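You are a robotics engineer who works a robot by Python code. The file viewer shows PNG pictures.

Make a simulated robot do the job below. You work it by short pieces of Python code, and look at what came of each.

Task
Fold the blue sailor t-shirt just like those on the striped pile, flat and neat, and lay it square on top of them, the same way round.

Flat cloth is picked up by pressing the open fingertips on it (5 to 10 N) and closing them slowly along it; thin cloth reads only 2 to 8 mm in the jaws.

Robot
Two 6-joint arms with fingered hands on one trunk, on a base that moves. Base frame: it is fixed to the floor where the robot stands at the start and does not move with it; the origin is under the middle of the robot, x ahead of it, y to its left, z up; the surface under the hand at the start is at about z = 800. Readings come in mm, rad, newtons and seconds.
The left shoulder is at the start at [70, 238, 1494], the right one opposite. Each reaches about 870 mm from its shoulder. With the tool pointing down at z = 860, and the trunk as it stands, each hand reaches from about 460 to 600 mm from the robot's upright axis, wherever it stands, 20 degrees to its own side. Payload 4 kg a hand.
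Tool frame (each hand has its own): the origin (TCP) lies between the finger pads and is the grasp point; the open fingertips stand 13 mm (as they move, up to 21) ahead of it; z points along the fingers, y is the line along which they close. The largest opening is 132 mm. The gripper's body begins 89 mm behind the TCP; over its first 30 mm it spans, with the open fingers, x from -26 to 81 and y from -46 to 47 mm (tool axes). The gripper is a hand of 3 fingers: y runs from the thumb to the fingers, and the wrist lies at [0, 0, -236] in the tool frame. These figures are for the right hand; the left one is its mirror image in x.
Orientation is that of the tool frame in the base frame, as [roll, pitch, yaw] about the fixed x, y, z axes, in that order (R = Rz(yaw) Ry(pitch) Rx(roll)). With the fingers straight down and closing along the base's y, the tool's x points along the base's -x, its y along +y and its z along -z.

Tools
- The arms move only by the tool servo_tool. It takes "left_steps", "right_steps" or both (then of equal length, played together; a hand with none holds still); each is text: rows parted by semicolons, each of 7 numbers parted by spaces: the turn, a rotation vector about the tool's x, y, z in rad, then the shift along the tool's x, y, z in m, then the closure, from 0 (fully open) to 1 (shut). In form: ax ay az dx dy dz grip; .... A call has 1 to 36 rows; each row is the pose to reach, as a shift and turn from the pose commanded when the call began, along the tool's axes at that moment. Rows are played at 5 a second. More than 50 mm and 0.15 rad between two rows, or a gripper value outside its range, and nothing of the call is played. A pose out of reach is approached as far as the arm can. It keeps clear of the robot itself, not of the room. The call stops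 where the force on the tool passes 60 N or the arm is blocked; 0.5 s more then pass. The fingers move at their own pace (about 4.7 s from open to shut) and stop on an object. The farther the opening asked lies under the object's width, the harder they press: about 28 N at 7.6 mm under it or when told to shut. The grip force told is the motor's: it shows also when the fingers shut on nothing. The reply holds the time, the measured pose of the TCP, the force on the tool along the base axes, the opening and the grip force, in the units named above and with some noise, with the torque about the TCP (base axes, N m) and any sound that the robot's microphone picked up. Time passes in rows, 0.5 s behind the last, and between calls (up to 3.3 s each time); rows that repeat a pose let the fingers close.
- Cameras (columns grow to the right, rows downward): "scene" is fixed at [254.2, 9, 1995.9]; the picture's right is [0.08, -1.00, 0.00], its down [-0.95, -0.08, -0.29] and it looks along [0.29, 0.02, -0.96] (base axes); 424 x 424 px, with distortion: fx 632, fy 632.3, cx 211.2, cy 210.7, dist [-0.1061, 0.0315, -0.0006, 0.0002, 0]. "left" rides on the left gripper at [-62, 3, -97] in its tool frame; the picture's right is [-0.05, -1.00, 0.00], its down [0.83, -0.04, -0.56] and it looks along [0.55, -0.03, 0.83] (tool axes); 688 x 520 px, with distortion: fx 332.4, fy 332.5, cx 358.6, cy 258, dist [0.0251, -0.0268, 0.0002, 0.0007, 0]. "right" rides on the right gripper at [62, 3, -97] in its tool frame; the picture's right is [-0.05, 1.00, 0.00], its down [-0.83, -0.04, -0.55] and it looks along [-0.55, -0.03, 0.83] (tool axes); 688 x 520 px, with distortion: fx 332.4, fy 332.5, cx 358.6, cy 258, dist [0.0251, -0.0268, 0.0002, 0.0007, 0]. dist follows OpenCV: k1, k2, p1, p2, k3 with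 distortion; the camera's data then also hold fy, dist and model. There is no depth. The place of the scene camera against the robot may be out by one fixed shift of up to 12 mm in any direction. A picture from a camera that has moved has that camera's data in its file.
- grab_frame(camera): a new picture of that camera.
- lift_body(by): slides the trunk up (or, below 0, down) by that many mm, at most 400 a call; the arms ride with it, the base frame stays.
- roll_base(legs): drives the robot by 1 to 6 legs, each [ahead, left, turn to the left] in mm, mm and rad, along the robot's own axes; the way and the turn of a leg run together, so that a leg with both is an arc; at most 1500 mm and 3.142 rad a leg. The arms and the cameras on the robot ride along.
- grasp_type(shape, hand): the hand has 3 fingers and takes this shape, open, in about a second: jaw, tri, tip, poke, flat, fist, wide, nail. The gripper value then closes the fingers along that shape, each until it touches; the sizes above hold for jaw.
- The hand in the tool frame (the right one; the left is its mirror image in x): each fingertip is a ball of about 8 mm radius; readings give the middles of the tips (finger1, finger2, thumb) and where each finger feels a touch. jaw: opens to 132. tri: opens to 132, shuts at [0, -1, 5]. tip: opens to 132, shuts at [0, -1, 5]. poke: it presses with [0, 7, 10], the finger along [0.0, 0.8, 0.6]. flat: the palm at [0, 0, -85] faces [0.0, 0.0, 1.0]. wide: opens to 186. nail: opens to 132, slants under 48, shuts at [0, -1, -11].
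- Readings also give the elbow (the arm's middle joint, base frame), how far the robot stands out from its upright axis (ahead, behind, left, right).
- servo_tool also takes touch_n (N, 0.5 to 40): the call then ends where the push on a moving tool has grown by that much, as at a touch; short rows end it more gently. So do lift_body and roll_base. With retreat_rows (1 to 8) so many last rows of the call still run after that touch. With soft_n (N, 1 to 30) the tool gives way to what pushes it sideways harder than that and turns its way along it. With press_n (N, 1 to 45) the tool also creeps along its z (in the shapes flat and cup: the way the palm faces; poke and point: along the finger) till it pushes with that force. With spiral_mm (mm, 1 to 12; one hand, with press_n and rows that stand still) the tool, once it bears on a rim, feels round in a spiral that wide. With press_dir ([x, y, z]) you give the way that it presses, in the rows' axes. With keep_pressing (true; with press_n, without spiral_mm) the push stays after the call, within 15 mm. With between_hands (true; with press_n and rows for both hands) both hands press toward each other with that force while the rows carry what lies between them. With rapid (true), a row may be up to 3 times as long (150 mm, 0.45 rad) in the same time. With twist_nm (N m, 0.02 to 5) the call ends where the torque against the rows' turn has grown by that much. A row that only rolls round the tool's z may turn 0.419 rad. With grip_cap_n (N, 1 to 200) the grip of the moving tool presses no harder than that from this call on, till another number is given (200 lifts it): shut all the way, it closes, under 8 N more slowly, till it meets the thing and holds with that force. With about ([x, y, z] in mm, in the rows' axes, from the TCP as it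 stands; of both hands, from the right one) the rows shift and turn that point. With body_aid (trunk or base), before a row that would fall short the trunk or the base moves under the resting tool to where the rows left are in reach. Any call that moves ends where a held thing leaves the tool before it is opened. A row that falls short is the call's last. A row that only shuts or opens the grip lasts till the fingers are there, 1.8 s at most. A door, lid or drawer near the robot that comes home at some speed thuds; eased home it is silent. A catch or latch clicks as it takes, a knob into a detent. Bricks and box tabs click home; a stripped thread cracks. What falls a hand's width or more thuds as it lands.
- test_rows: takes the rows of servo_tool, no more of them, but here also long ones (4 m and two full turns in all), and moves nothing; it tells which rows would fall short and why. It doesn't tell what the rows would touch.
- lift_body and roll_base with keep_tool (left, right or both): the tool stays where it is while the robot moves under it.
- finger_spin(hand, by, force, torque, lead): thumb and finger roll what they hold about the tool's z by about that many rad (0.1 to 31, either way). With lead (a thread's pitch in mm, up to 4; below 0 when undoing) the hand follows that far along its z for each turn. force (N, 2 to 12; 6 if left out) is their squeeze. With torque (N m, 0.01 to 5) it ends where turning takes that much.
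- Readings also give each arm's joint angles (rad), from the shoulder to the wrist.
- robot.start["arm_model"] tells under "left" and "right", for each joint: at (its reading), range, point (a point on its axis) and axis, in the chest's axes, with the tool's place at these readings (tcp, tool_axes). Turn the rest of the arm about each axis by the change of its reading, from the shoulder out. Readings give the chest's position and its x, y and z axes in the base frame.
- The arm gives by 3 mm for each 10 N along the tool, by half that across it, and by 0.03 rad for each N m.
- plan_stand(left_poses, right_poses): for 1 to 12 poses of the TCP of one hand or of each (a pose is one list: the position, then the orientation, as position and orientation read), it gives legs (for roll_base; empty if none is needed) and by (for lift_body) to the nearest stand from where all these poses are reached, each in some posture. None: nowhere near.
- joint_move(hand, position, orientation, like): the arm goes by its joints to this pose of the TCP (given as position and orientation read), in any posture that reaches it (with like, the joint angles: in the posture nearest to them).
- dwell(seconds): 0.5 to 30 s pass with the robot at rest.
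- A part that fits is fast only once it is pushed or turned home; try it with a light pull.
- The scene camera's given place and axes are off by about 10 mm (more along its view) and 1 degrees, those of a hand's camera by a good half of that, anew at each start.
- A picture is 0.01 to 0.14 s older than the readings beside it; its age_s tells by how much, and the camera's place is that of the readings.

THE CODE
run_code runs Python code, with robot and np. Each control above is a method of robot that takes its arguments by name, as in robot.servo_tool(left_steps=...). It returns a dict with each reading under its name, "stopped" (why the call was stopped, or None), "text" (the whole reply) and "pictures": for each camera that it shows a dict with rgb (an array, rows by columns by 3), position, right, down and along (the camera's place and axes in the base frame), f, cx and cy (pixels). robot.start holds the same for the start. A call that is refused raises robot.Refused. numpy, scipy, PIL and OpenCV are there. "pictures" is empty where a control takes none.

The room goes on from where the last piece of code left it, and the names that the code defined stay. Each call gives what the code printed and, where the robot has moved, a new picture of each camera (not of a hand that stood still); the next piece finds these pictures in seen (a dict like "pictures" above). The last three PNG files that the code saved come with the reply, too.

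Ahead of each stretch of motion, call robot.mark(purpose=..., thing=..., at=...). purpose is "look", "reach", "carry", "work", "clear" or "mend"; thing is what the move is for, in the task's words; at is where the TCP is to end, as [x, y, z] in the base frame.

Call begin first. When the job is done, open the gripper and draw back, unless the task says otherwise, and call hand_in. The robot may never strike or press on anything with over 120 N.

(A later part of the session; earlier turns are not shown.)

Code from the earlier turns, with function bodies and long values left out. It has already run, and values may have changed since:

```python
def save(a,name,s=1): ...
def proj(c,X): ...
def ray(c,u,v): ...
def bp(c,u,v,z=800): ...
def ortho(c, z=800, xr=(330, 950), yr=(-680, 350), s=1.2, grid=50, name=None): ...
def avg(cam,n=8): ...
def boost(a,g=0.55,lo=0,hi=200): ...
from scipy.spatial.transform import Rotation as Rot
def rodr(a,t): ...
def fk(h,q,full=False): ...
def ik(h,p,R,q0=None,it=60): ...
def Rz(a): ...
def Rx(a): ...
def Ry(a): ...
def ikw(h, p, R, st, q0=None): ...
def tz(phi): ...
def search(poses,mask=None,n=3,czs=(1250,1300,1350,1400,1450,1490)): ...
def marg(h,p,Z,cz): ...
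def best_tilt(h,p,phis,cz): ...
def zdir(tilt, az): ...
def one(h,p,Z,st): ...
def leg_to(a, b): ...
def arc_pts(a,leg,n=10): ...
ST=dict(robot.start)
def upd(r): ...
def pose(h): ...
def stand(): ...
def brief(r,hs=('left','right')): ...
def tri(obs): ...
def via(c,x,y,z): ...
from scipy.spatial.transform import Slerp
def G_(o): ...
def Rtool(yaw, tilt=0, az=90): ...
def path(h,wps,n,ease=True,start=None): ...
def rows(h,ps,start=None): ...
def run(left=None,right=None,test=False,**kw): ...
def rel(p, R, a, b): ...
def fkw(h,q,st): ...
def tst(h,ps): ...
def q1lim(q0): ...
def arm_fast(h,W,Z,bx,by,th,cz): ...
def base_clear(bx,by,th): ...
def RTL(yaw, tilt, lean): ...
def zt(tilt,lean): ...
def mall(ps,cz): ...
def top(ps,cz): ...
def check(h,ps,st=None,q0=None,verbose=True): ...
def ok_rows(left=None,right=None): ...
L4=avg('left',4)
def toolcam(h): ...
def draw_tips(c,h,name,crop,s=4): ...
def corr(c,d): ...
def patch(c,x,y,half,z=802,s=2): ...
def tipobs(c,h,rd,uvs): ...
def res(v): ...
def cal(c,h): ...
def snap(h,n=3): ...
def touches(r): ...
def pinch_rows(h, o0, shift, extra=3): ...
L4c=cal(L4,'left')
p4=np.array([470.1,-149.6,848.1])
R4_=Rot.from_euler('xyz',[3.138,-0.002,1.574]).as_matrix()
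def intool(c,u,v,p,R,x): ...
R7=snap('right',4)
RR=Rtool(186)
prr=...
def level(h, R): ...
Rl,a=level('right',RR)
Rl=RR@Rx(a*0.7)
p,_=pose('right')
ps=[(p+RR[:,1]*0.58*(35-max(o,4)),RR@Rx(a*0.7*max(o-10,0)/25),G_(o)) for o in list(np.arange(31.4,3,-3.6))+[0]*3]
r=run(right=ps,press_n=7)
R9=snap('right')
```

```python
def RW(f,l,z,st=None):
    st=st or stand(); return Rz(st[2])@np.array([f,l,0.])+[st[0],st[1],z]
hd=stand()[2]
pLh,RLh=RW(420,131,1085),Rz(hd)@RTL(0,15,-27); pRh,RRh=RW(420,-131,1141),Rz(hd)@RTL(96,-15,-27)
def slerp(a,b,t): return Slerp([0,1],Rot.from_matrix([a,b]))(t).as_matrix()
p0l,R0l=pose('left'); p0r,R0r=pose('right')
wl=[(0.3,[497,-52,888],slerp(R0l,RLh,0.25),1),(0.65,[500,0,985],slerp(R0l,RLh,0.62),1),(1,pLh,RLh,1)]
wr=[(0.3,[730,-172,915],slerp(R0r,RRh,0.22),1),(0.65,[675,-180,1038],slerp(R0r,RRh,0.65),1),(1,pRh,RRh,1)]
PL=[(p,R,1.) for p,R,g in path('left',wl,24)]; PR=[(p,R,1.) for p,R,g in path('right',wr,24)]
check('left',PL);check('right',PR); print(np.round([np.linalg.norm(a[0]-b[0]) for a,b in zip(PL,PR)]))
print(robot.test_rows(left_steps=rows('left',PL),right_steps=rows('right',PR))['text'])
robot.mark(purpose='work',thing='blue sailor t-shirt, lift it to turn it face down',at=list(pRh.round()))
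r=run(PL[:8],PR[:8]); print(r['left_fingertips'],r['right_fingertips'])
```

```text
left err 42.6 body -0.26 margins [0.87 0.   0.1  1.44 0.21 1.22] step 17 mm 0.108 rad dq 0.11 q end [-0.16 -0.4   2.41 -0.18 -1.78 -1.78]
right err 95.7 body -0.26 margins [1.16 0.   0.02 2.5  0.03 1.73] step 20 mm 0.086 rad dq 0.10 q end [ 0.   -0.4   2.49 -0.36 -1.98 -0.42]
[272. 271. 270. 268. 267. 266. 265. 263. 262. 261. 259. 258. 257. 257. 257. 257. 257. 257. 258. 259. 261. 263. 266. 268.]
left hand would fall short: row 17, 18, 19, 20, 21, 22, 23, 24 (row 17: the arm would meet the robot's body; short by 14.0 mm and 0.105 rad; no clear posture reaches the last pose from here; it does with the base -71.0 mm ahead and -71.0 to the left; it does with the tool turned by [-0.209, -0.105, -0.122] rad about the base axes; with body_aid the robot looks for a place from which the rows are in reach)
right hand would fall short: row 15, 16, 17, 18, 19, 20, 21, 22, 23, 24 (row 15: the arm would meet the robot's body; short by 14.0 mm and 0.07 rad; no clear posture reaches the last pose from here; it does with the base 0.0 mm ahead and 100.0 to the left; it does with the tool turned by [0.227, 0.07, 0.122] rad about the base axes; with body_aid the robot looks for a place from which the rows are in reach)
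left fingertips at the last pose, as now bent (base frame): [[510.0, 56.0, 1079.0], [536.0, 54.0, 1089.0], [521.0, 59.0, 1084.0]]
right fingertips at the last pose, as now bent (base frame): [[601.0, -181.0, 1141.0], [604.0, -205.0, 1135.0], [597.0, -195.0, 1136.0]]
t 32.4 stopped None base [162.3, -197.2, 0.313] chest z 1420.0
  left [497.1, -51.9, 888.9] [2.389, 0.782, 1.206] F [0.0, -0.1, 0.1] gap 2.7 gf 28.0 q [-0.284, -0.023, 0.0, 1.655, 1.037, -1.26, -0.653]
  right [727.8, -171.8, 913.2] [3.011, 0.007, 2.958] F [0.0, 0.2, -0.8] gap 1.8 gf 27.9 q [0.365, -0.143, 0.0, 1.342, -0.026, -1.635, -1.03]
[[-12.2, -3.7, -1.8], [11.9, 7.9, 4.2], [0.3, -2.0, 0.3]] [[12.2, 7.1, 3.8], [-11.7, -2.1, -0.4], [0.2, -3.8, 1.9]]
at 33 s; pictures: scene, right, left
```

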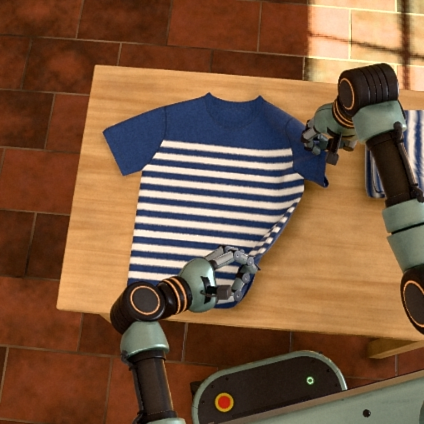

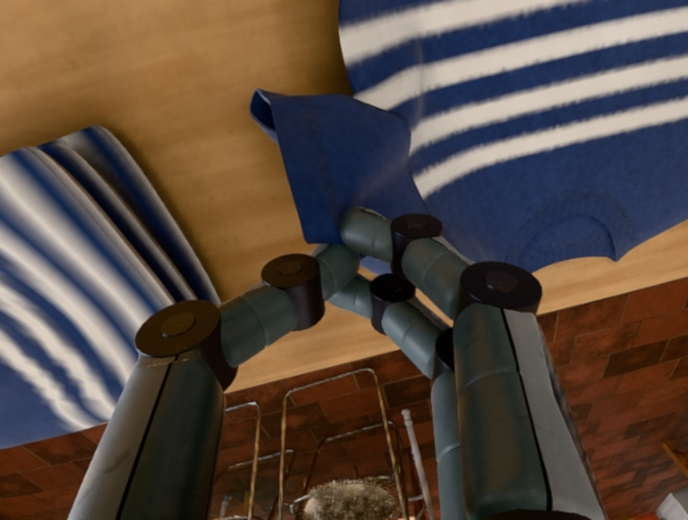

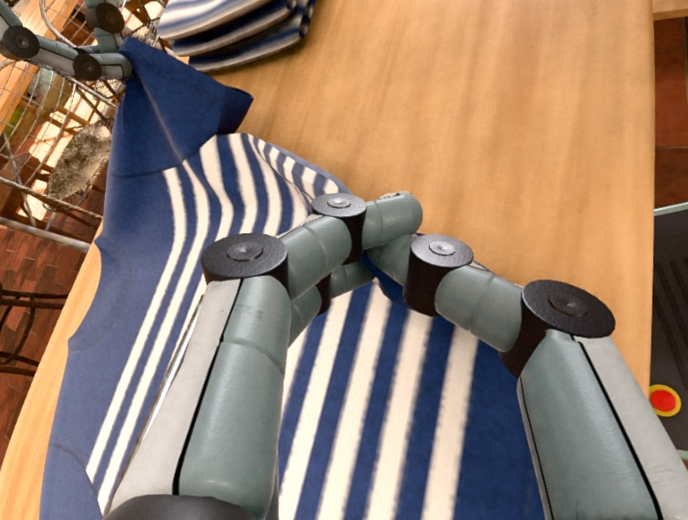

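```python
L8=snap('left',5); R10=snap('right',5); S8=snap('scene',8)
save(boost(L8['flt'][0:320,0:460],0.7,0,255),'a.png',2.8)
save(boost(S8['flt'][80:330,150:380],0.7,0,255),'b.png',4.5)
save(boost(R10['flt'][60:340,220:520],0.6,0,200),'c.png',3.5)
st0=(0,0,0,1420)
for z in (950,1050,1140):
  for f in (400,450,500,550):
    print(z,f,[[round(one('left',[f,138,z],zt(toe,-pit),st0),2) for toe in (15,22,30)] for pit in (10,25,40)])
```

```text
950 400 [[-0.11, 0.16, 0.4], [-0.26, 0.04, 0.34], [-0.4, -0.13, 0.14]]
950 450 [[-0.03, 0.19, 0.4], [-0.15, 0.09, 0.34], [-0.28, -0.05, 0.18]]
950 500 [[0.04, 0.22, 0.4], [-0.06, 0.13, 0.34], [-0.18, 0.01, 0.2]]
950 550 [[0.09, 0.24, 0.39], [0.01, 0.17, 0.34], [-0.09, 0.06, 0.22]]
1050 400 [[-0.27, -0.01, 0.13], [-0.57, -0.08, 0.15], [-0.92, -0.42, 0.07]]
1050 450 [[-0.12, 0.02, 0.13], [-0.33, 0.02, 0.3], [-0.6, -0.24, 0.13]]
1050 500 [[-0.02, 0.07, 0.16], [-0.17, 0.09, 0.36], [-0.38, -0.11, 0.17]]
1050 550 [[0.06, 0.13, 0.2], [-0.06, 0.14, 0.36], [-0.23, -0.02, 0.2]]
1140 400 [[-0.38, -0.31, -0.11], [-0.91, -0.22, -0.01], [-2.03, -0.9, -0.12]]
1140 450 [[-0.31, -0.25, -0.1], [-0.49, -0.05, 0.13], [-1.04, -0.48, 0.03]]
1140 500 [[-0.23, -0.17, -0.06], [-0.26, 0.04, 0.15], [-0.6, -0.24, 0.14]]
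1140 550 [[-0.14, -0.09, -0.0], [-0.11, 0.11, 0.2], [-0.34, -0.09, 0.19]]
at 33 s; pictures: a.png, b.png, c.png
```

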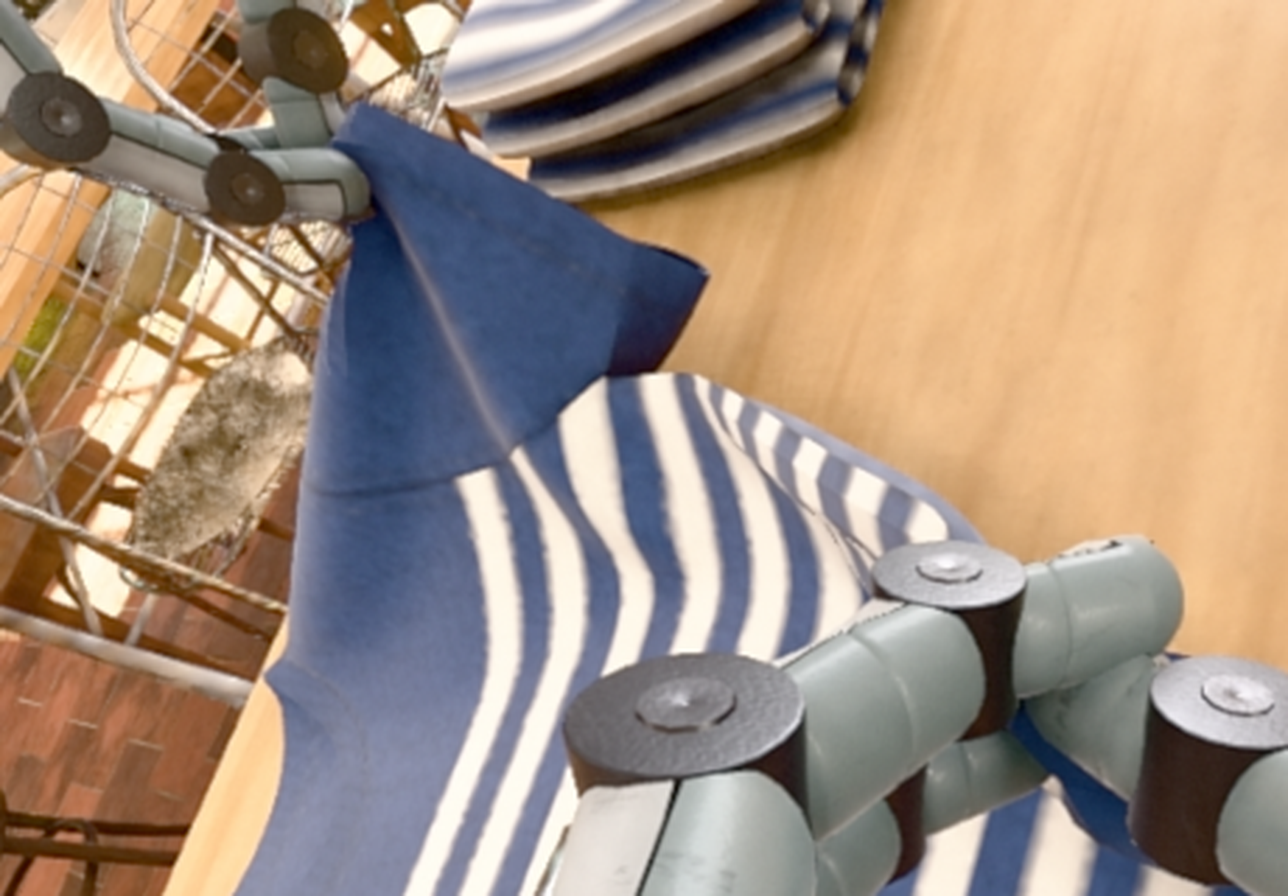

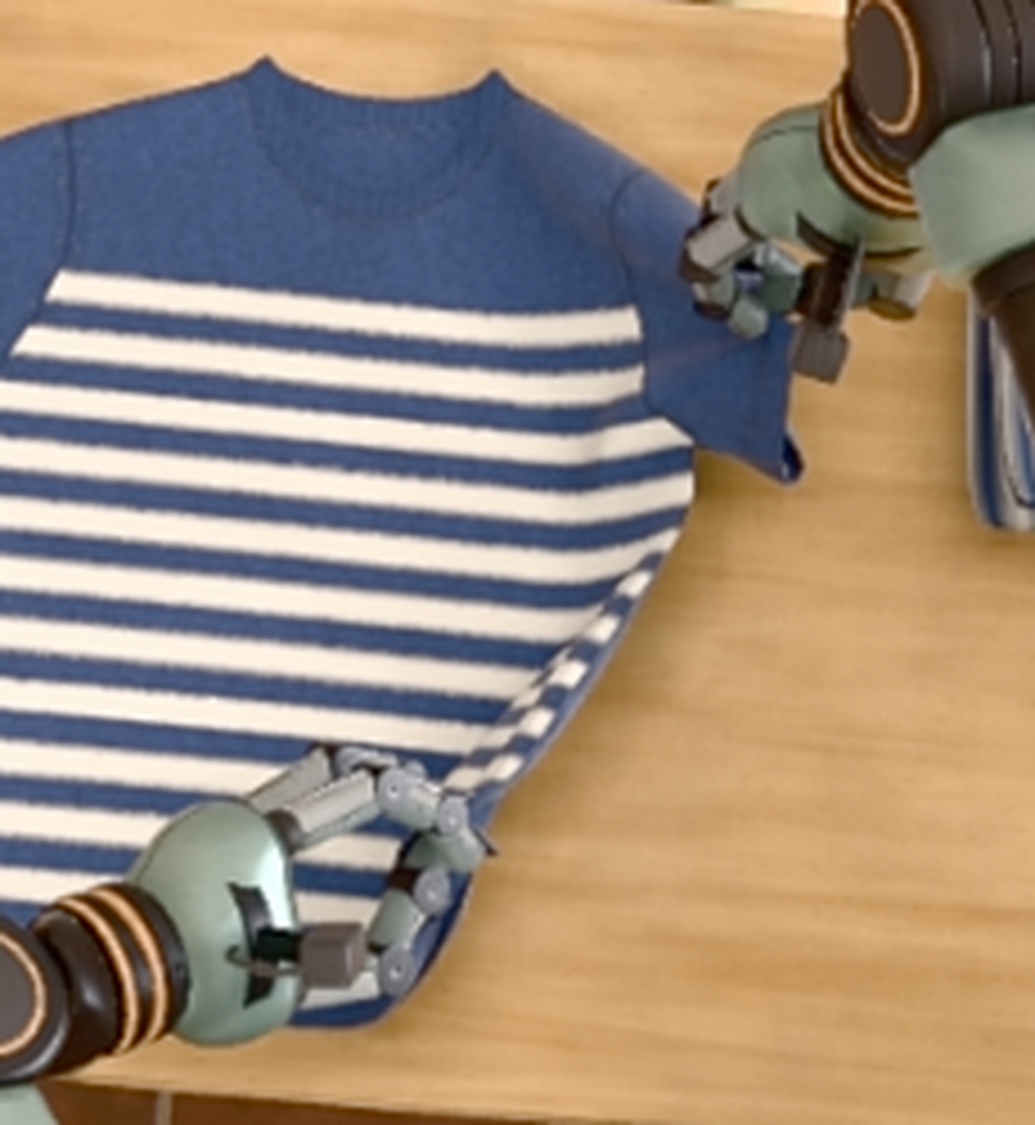

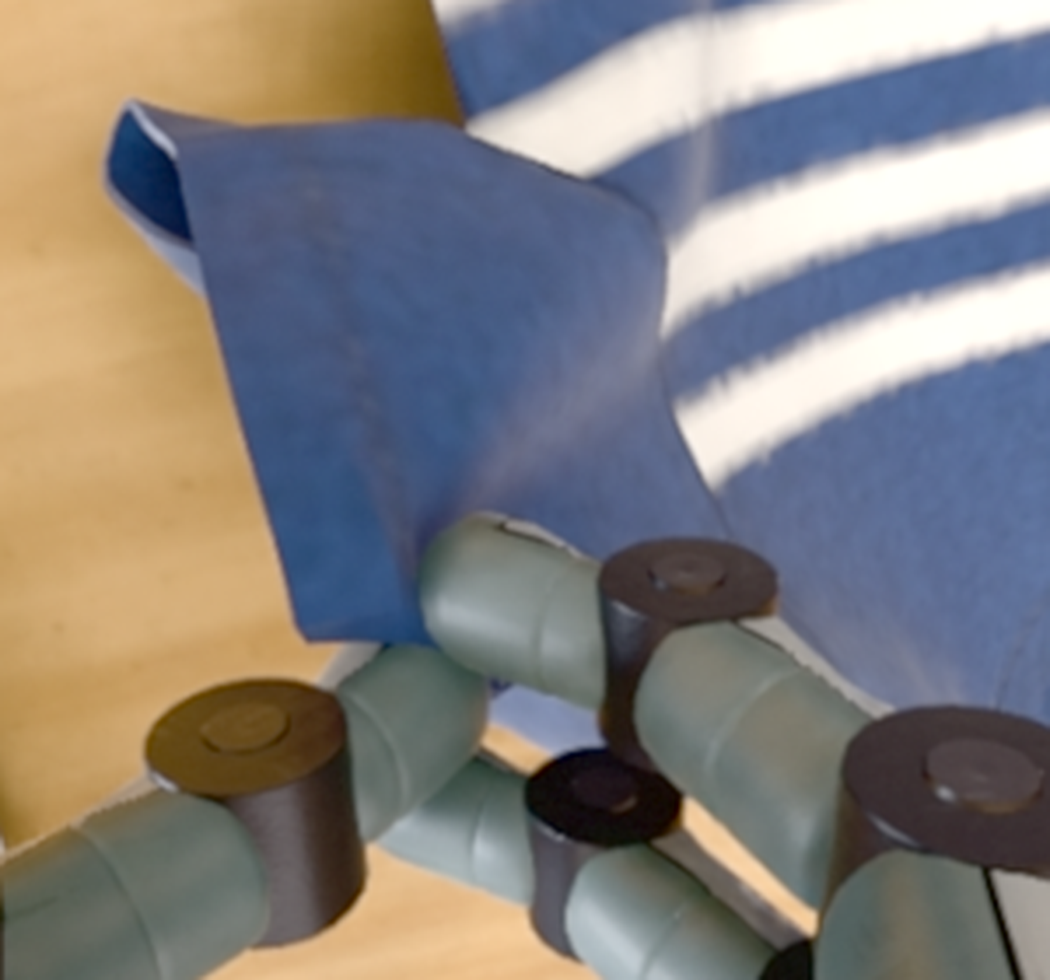

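```python
X,e=tri([(L8,214,135),(R10,353.7,96.6)]); print('armpit',X,e,np.linalg.norm(X-pose('right')[0]),np.linalg.norm(X-pose('left')[0]))
X,e=tri([(L8,362/2.8,103/2.8),(R10,220+305/3.5,60+640/3.5)]); print('cuff kink',X,e)
for z in (1150,1230):
  for f in (480,520,560):
    print(z,f,[[round(one('left',[f,140,z],zt(toe,-pit),st0),2) for toe in (25,32,40)] for pit in (25,35,45)])
pLh,RLh=RW(530,140,1140),Rz(hd)@RTL(0,28,-30); pRh,RRh=RW(530,-140,1220),Rz(hd)@RTL(96,-34,-35)
p0l,R0l=pose('left'); p0r,R0r=pose('right')
wl=[(0.45,[540,25,990],slerp(R0l,RLh,0.45),1),(1,pLh,RLh,1)]
wr=[(0.45,[722,-172,1045],slerp(R0r,RRh,0.6),1),(1,pRh,RRh,1)]
PL=[(p,R,1.) for p,R,g in path('left',wl,20)]; PR=[(p,R,1.) for p,R,g in path('right',wr,20)]
check('left',PL);check('right',PR); print(pLh,pRh,np.round([np.linalg.norm(a[0]-b[0]) for a,b in zip(PL,PR)]))
print(robot.test_rows(left_steps=rows('left',PL),right_steps=rows('right',PR))['text'])
```

```text
armpit [ 687.181 -149.254  844.133] [array([ 0.3, -0.3]), array([0.7, 0.3])] 83.23754396950164 218.20318658427908
cuff kink [ 716.352 -183.497  911.708] [array([-2. ,  1.6]), array([-5. , -1.8])]
1150 480 [[0.02, 0.16, 0.28], [0.01, 0.15, 0.17], [-0.28, 0.08, 0.1]]
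1150 520 [[0.07, 0.18, 0.34], [0.08, 0.28, 0.31], [-0.14, 0.15, 0.23]]
1150 560 [[0.13, 0.22, 0.35], [0.13, 0.35, 0.45], [-0.04, 0.18, 0.36]]
1230 480 [[-0.22, -0.06, 0.17], [-0.08, 0.06, 0.09], [-0.39, -0.01, -0.0]]
1230 520 [[-0.15, -0.02, 0.16], [-0.01, 0.1, 0.23], [-0.19, 0.12, 0.13]]
1230 560 [[-0.07, 0.03, 0.18], [0.06, 0.16, 0.3], [-0.07, 0.18, 0.27]]
left err 0.3 body 0.12 margins [0.88 0.39 0.37 1.84 0.23 1.78] step 19 mm 0.084 rad dq 0.05 q end [ 0.23 -0.    2.14  0.42 -1.77 -1.22]
right err 0.3 body 0.02 margins [1.38 0.27 0.27 2.29 0.18 2.02] step 19 mm 0.104 rad dq 0.11 q end [ 0.34  0.06  2.25  0.56 -1.83  0.45]
[ 623.441   99.193 1140.   ] [ 709.657 -167.203 1220.   ] [262. 263. 264. 265. 267. 268. 270. 272. 273. 275. 277. 279. 281. 282. 284. 285. 287. 289. 290. 291.]
every row is in reach
left fingertips at the last pose, as now bent (base frame): [[612.0, 97.0, 1134.0], [637.0, 97.0, 1147.0], [623.0, 100.0, 1140.0]]
right fingertips at the last pose, as now bent (base frame): [[713.0, -157.0, 1227.0], [712.0, -178.0, 1213.0], [707.0, -168.0, 1218.0]]
at 33 s; pictures: scene
```

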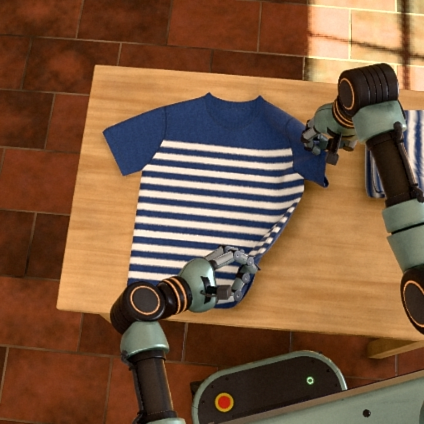

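```python
r=run(PL,PR); print(r['left_fingertips'],r['right_fingertips'])
S9=snap('scene',4); save(boost(S9['flt'][0:330,60:424],0.8,0,255),'a.png',3)
```

```text
t 37.1 stopped None base [162.3, -197.2, 0.313] chest z 1420.0
  left [624.0, 98.1, 1141.0] [2.594, -0.464, 0.574] F [0.0, -0.2, -0.3] gap 2.7 gf 27.9 q [0.222, -0.023, 0.0, 2.162, 0.405, -1.784, -1.234]
  right [709.3, -168.8, 1219.9] [2.478, -0.532, 1.981] F [-0.5, 0.2, -1.1] gap 1.5 gf 27.8 q [0.326, 0.089, 0.0, 2.272, 0.578, -1.829, 0.471]
[[-12.2, -3.7, -1.8], [11.9, 7.9, 4.2], [0.3, -2.0, 0.3]] [[12.2, 7.1, 3.8], [-11.7, -2.1, -0.4], [0.2, -3.8, 1.9]]
at 38 s; pictures: scene, right, left, a.png
```

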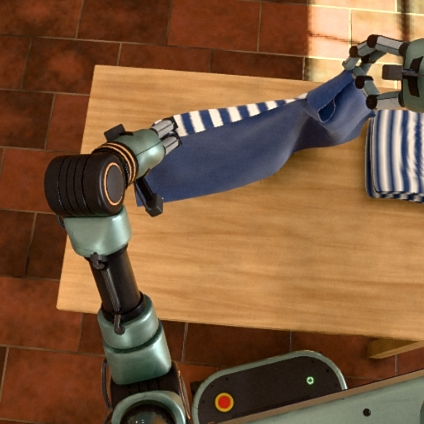

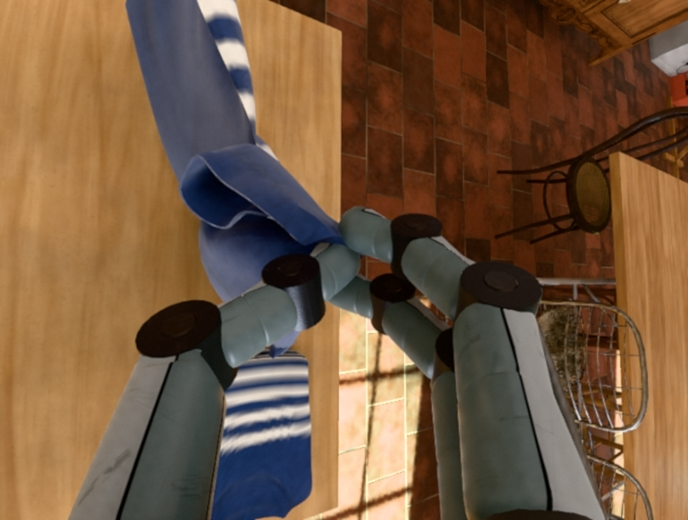

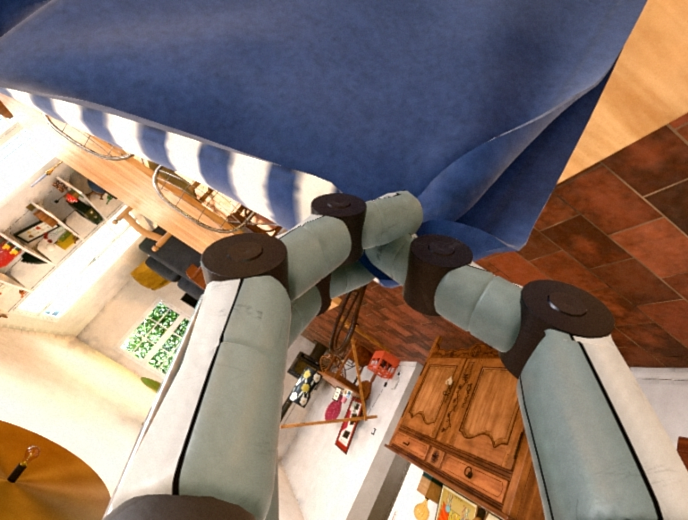

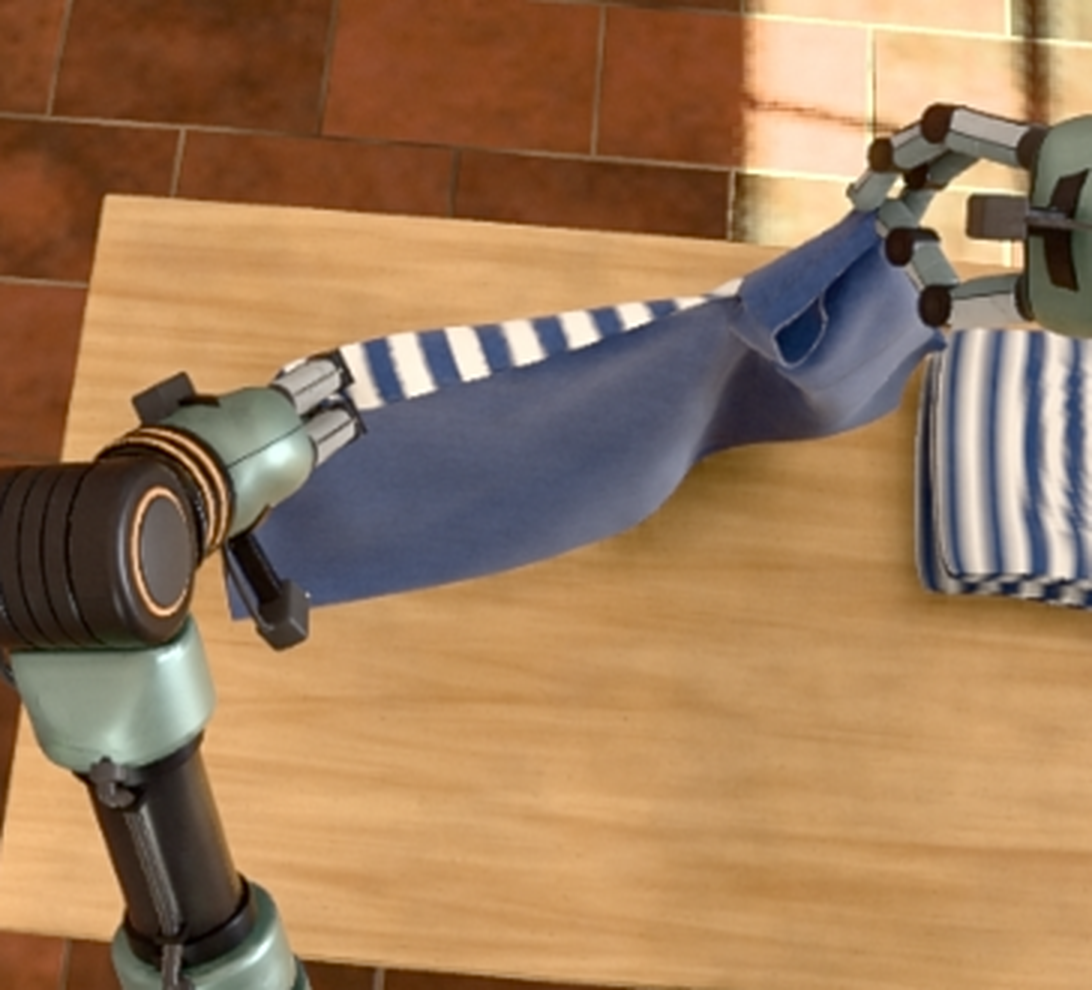

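```python
D0=(-125,40,0.0); lg=leg_to(stand(),D0); print(lg,[int(base_clear(np.array(x),np.array(y),np.array(t))) for x,y,t in arc_pts(stand(),lg,6)])
robot.mark(purpose='work',thing='blue sailor t-shirt, lay it face down',at=[405,-100,1220])
r=upd(robot.roll_base(legs=[lg])); brief(r)
S10=snap('scene',4); save(boost(S10['flt'][150:424,40:424],0.8,0,255),'a.png',3)
```

```text
[-247.82882006426712, 280.22276005654066, -0.313] [137, 176, 217, 238, 263, 292, 323]
t 40.8 stopped None base [-119.1, 38.3, -0.002] chest z 1420.0
  left [408.5, 174.8, 1140.5] [2.592, -0.462, 0.262] F [-0.1, 0.2, -0.6] gap 2.4 gf 28.1 q [0.218, -0.023, 0.0, 2.162, 0.407, -1.782, -1.232]
  right [408.1, -105.6, 1219.8] [2.477, -0.531, 1.665] F [0.3, 0.3, -0.9] gap 1.5 gf 28.4 q [0.328, 0.089, 0.0, 2.269, 0.578, -1.827, 0.469]
at 42 s; pictures: scene, right, left, a.png
```

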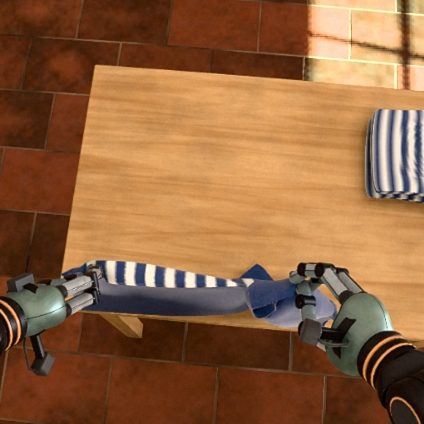

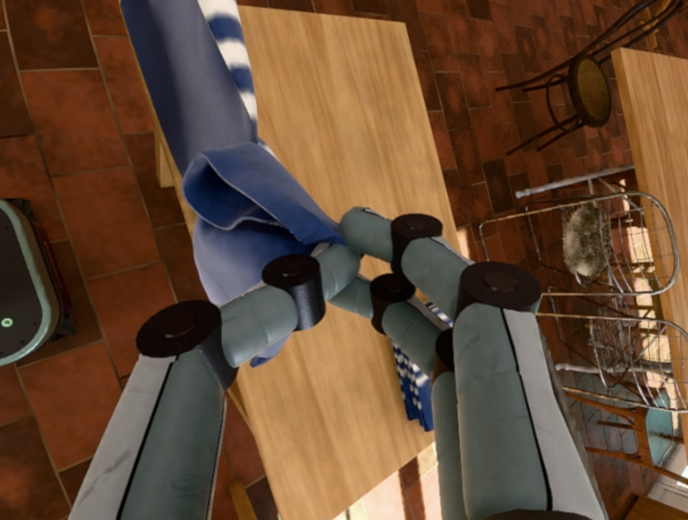

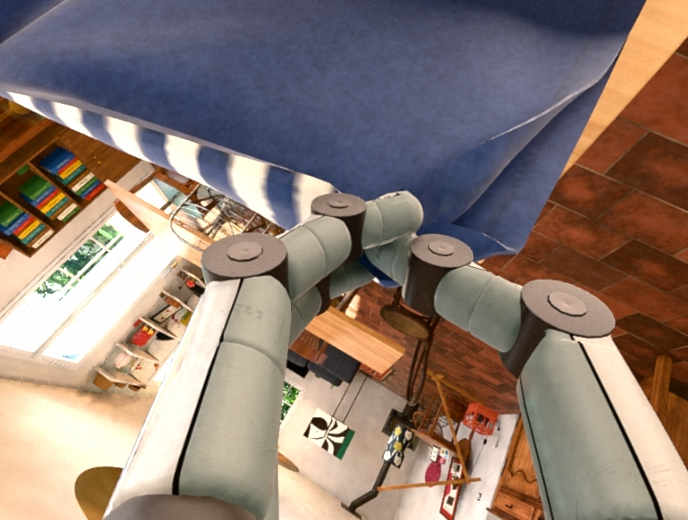

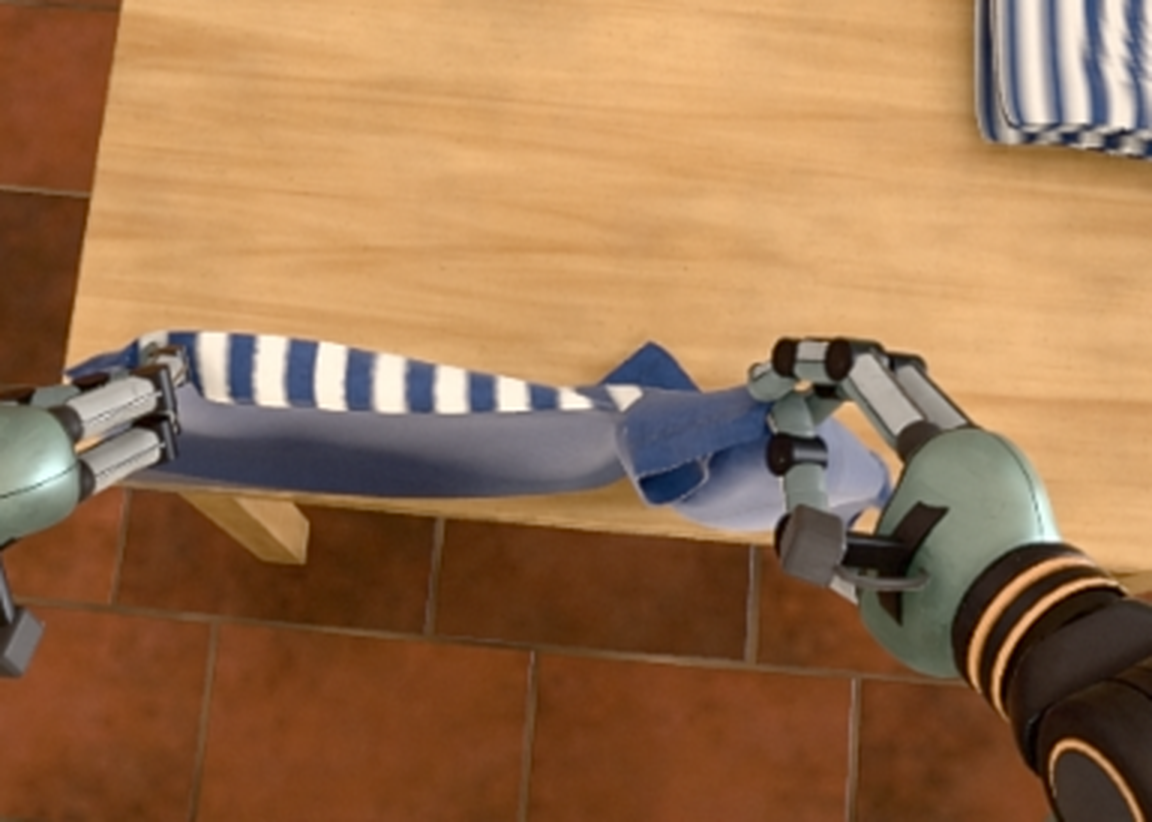

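```python
wl=[(0.3,[352,177,1095],RTL(0,29,-27),1),(0.62,[322,180,1000],RTL(0,27,-20),1),(1,[340,180,890],RTL(0,22,-15),1)]
wr=[(0.3,[352,-103,1175],RTL(96,-35,-30),1),(0.62,[322,-100,1080],RTL(96,-30,-22),1),(1,[340,-100,970],RTL(96,-24,-15),1)]
def hold(ps): return [(p,R,1.) for p,R,g in ps]
PL=hold(path('left',wl,16)); PR=hold(path('right',wr,16))
check('left',PL);check('right',PR)
if ok_rows(PL,PR):
    r=run(PL,PR)
    S11=snap('scene',4); save(boost(S11['flt'][200:424,40:424],0.7,0,255),'a.png',3)
```

```text
left err 0.2 body 0.11 margins [1.02 0.37 0.26 2.38 0.23 1.47] step 25 mm 0.030 rad dq 0.06 q end [-0.06 -0.03  1.73  0.35 -1.4  -1.53]
right err 0.2 body 0.11 margins [1.09 0.37 0.15 2.18 0.18 2.5 ] step 25 mm 0.038 rad dq 0.06 q end [-0.02 -0.03  1.94  0.37 -1.63  0.02]
t 45.8 stopped None base [-119.1, 38.3, -0.002] chest z 1420.0
  left [339.8, 180.5, 890.2] [2.742, -0.246, 0.098] F [-0.3, -0.3, -0.1] gap 2.4 gf 28.0 q [-0.061, -0.026, 0.0, 1.738, 0.353, -1.405, -1.538]
  right [339.6, -99.7, 969.9] [2.84, -0.387, 1.682] F [-0.2, 0.4, -0.8] gap 1.2 gf 28.5 q [-0.023, -0.035, 0.0, 1.944, 0.37, -1.639, 0.021]
at 48 s; pictures: scene, right, left, a.png
```

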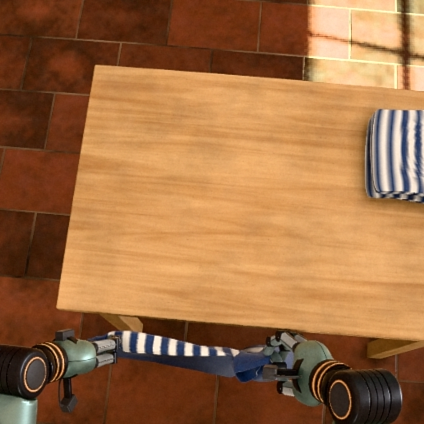

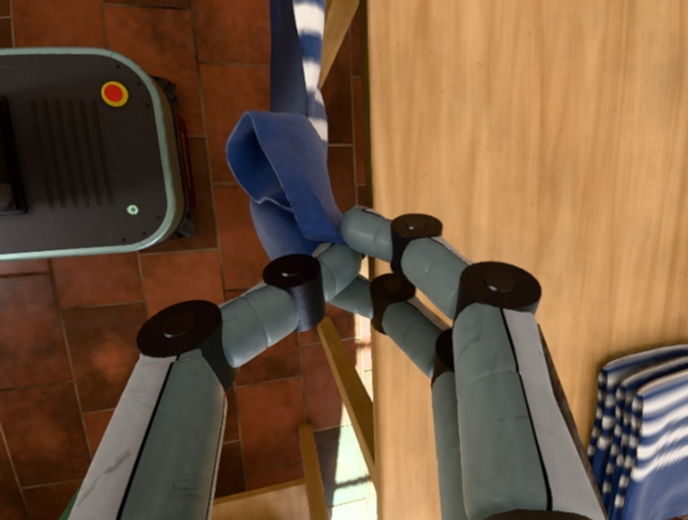

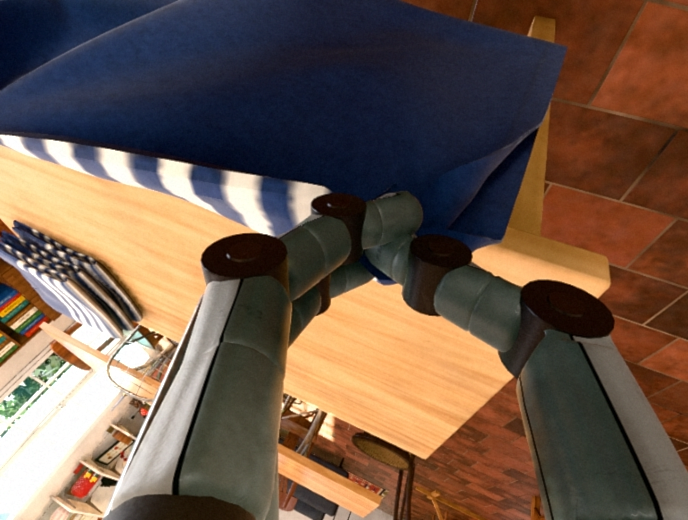

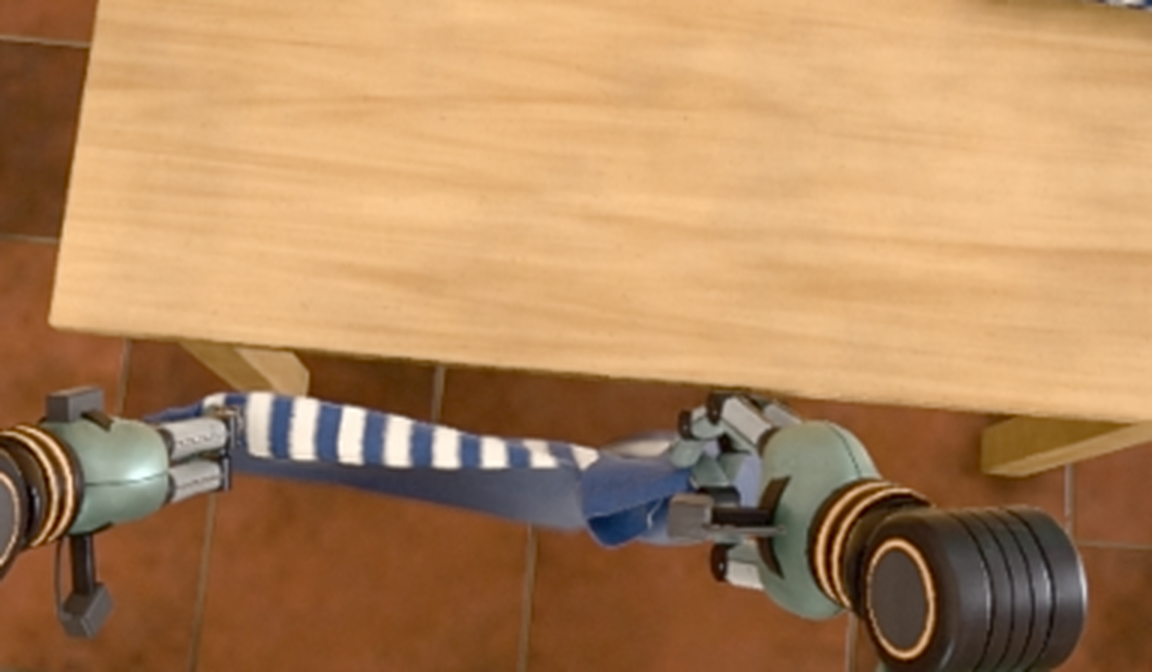

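```python
wl=[(0.3,[412,180,886],RTL(0,21,-15),1),(0.65,[478,180,875],RTL(0,18,-20),1),(1,[515,180,866],RTL(0,16,-25),1)]
wr=[(0.3,[430,-100,963],RTL(96,-22,-18),1),(0.65,[535,-100,928],RTL(96,-18,-30),1),(1,[590,-100,893],RTL(96,-15,-40),1)]
PL=hold(path('left',wl,13)); PR=hold(path('right',wr,13))
check('left',PL);check('right',PR)
if ok_rows(PL,PR):
    robot.mark(purpose='work',thing='blue sailor t-shirt, lay it face down',at=[885,-100,893])
    r=run(PL,PR)
    S12=snap('scene',4); save(boost(S12['flt'][130:400,20:400],0.7,0,255),'a.png',3)
```

```text
left err 0.3 body 0.09 margins [1.14 0.33 0.83 2.51 0.61 1.43] step 19 mm 0.027 rad dq 0.08 q end [ 0.41 -0.07  1.03  0.22 -1.   -1.57]
right err 0.0 body 0.07 margins [1.17 0.3  0.62 2.5  0.38 2.91] step 31 mm 0.058 rad dq 0.12 q end [ 0.53 -0.1   0.83  0.17 -0.66 -0.09]
t 51.3 stopped None base [-119.1, 38.3, -0.002] chest z 1420.0
  left [515.5, 180.2, 865.1] [2.838, -0.414, 0.126] F [-0.3, -0.3, 0.0] gap 2.4 gf 28.3 q [0.408, -0.072, 0.0, 1.049, 0.211, -1.019, -1.564]
  right [590.7, -100.5, 893.4] [2.422, -0.199, 1.651] F [-0.5, 0.3, -0.5] gap 1.2 gf 28.2 q [0.513, -0.098, 0.0, 0.869, 0.175, -0.672, -0.089]
at 52 s; pictures: scene, right, left, a.png
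```

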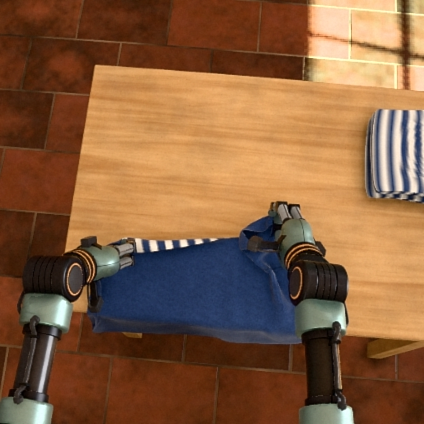

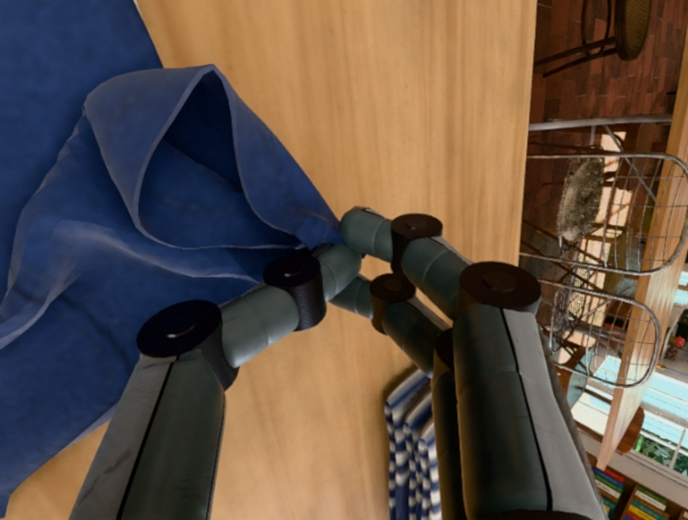

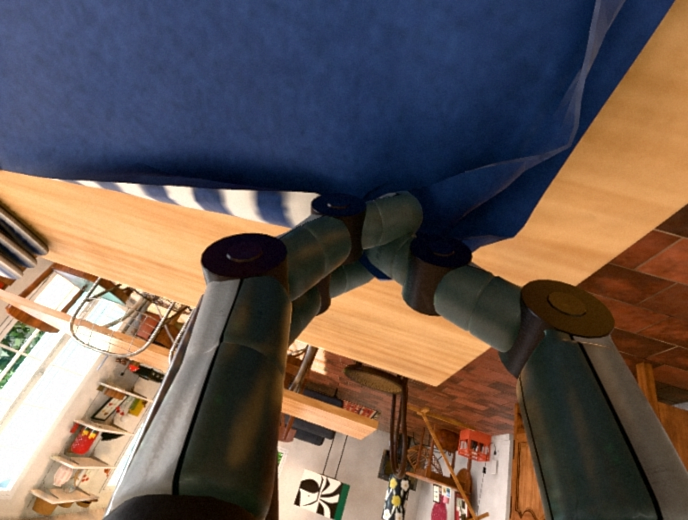

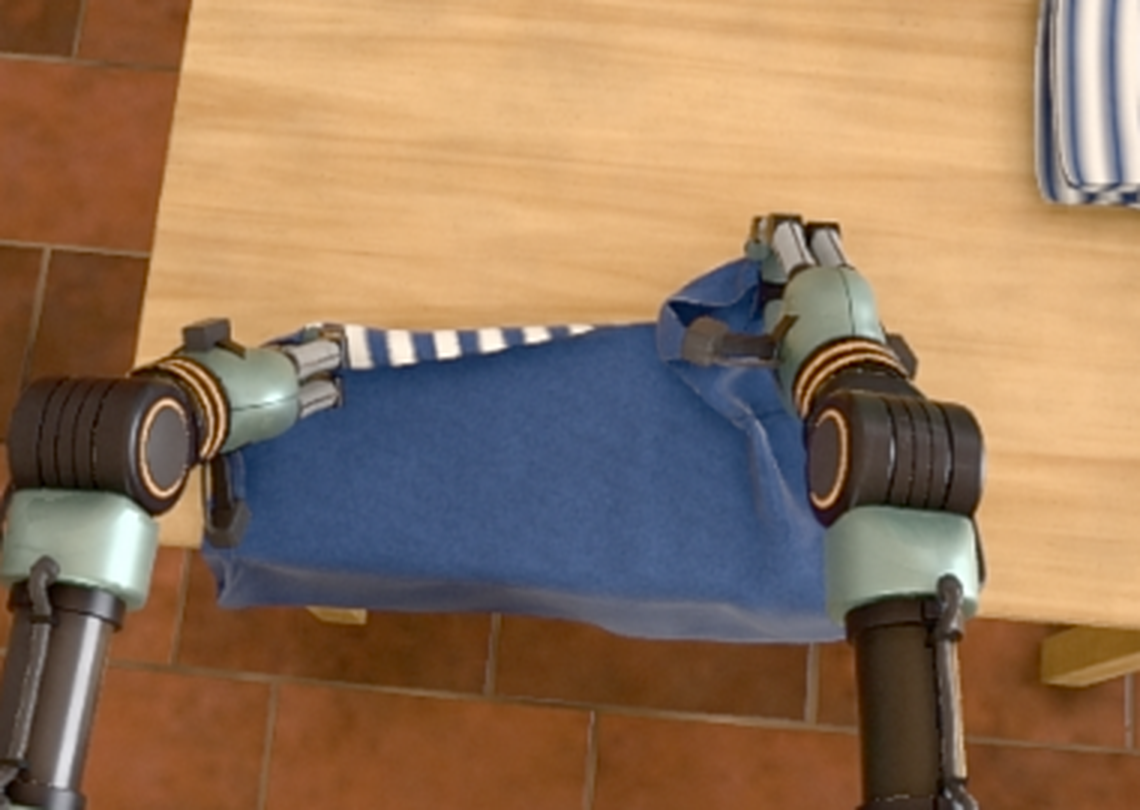

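```python
r=upd(robot.roll_base(legs=[[275,0,0.002]])); brief(r)
S13=snap('scene',6); ortho(S13,802.5,(370,930),(-330,330),2,20,'a.png');
```

```text
t 54.1 stopped None base [150.2, 36.4, -0.003] chest z 1420.0
  left [786.5, 181.5, 867.2] [2.838, -0.415, 0.128] F [0.6, -0.4, 0.3] gap 2.4 gf 28.4 q [0.405, -0.07, 0.0, 1.054, 0.211, -1.021, -1.564]
  right [862.1, -99.3, 895.3] [2.419, -0.199, 1.655] F [-0.5, 0.0, -1.0] gap 1.2 gf 27.8 q [0.51, -0.098, 0.0, 0.874, 0.175, -0.674, -0.089]
at 56 s; pictures: scene, right, left, a.png
```

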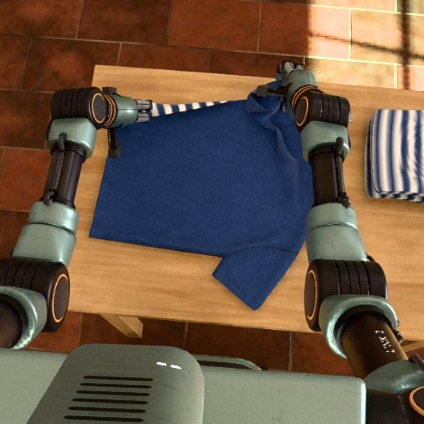

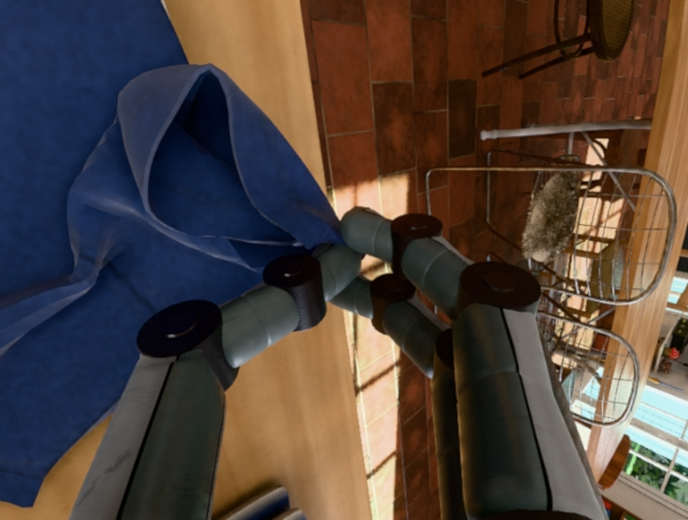

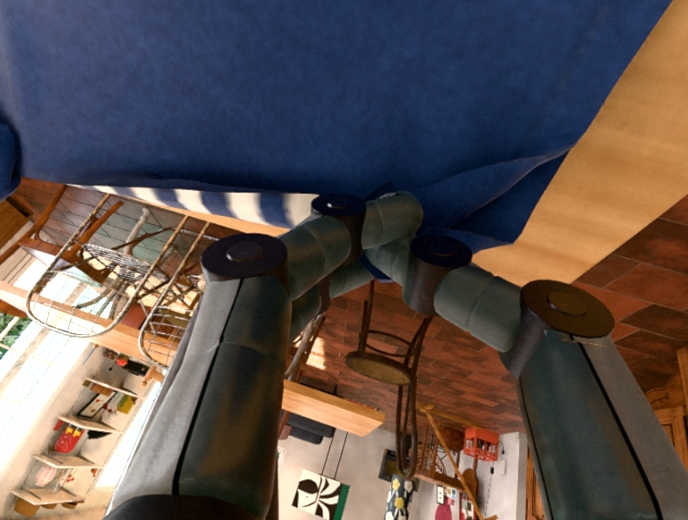

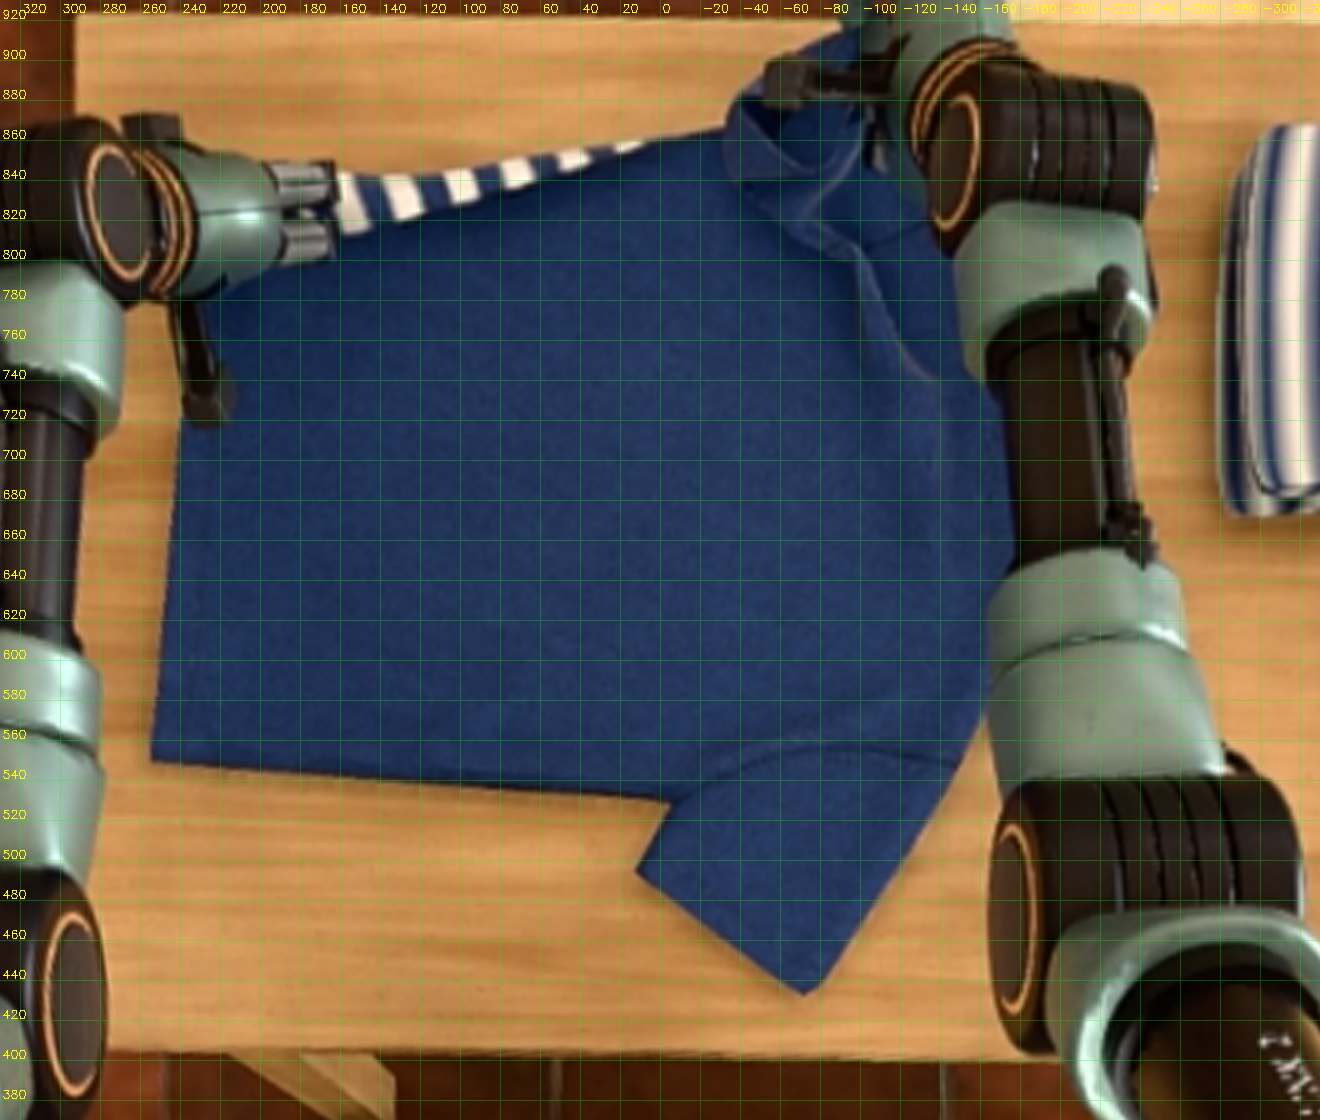

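```python
eu=np.array([-0.077,-0.997]); ev=np.array([0.997,-0.077]); O=np.array([716.,242.])
def SH(u,v,z): return np.r_[O+u*eu+v*ev,z]
wl=[(0.35,SH(57,80,856),RTL(-4,15,-22),1),(0.7,SH(57,60,843),RTL(-4,14,-16),1),(1,SH(57,39,827),RTL(-4,13,-11),1)]
wr=[(0.35,SH(328,100,912),RTL(92,-18,-22),1),(0.7,SH(328,18,882),RTL(90,-20,-6),1),(1,SH(328,-36,832),RTL(88,-21,3),1)]
PL=hold(path('left',wl,16)); PR=hold(path('right',wr,16))
check('left',PL);check('right',PR); print(np.round([np.linalg.norm(a[0]-b[0]) for a,b in zip(PL,PR)]))
if ok_rows(PL,PR):
    robot.mark(purpose='work',thing='blue sailor t-shirt, fold the far side in',at=list(PR[-1][0].round()))
    r=run(PL,PR)
    S14=snap('scene',6); ortho(S14,805,(370,930),(-330,330),2,20,'a.png');
```

```text
left err 0.3 body 0.10 margins [1.59 0.33 0.74 2.64 0.89 1.35] step 6 mm 0.023 rad dq 0.03 q end [ 0.53 -0.07  0.78  0.18 -1.12 -1.65]
right err 0.3 body 0.08 margins [1.52 0.3  0.85 2.56 0.54 2.92] step 20 mm 0.068 rad dq 0.09 q end [ 0.37 -0.07  1.04  0.3  -1.46  0.01]
[289. 286. 283. 281. 279. 277. 277. 276. 276. 277. 277. 278. 279. 280. 280. 281.]
t 59.8 stopped None base [155.8, 35.7, 0.001] chest z 1420.0
  left [752.7, 181.3, 824.8] [2.925, -0.204, -0.023] F [0.1, -0.1, 0.2] gap 2.4 gf 28.2 q [0.508, -0.075, 0.0, 0.826, 0.164, -1.131, -1.641]
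  right [656.1, -82.8, 830.8] [-3.072, -0.365, 1.527] F [0.2, -0.1, -0.5] gap 0.9 gf 27.6 q [0.342, -0.066, 0.0, 1.08, 0.307, -1.473, 0.016]
at 60 s; pictures: scene, right, left, a.png
```

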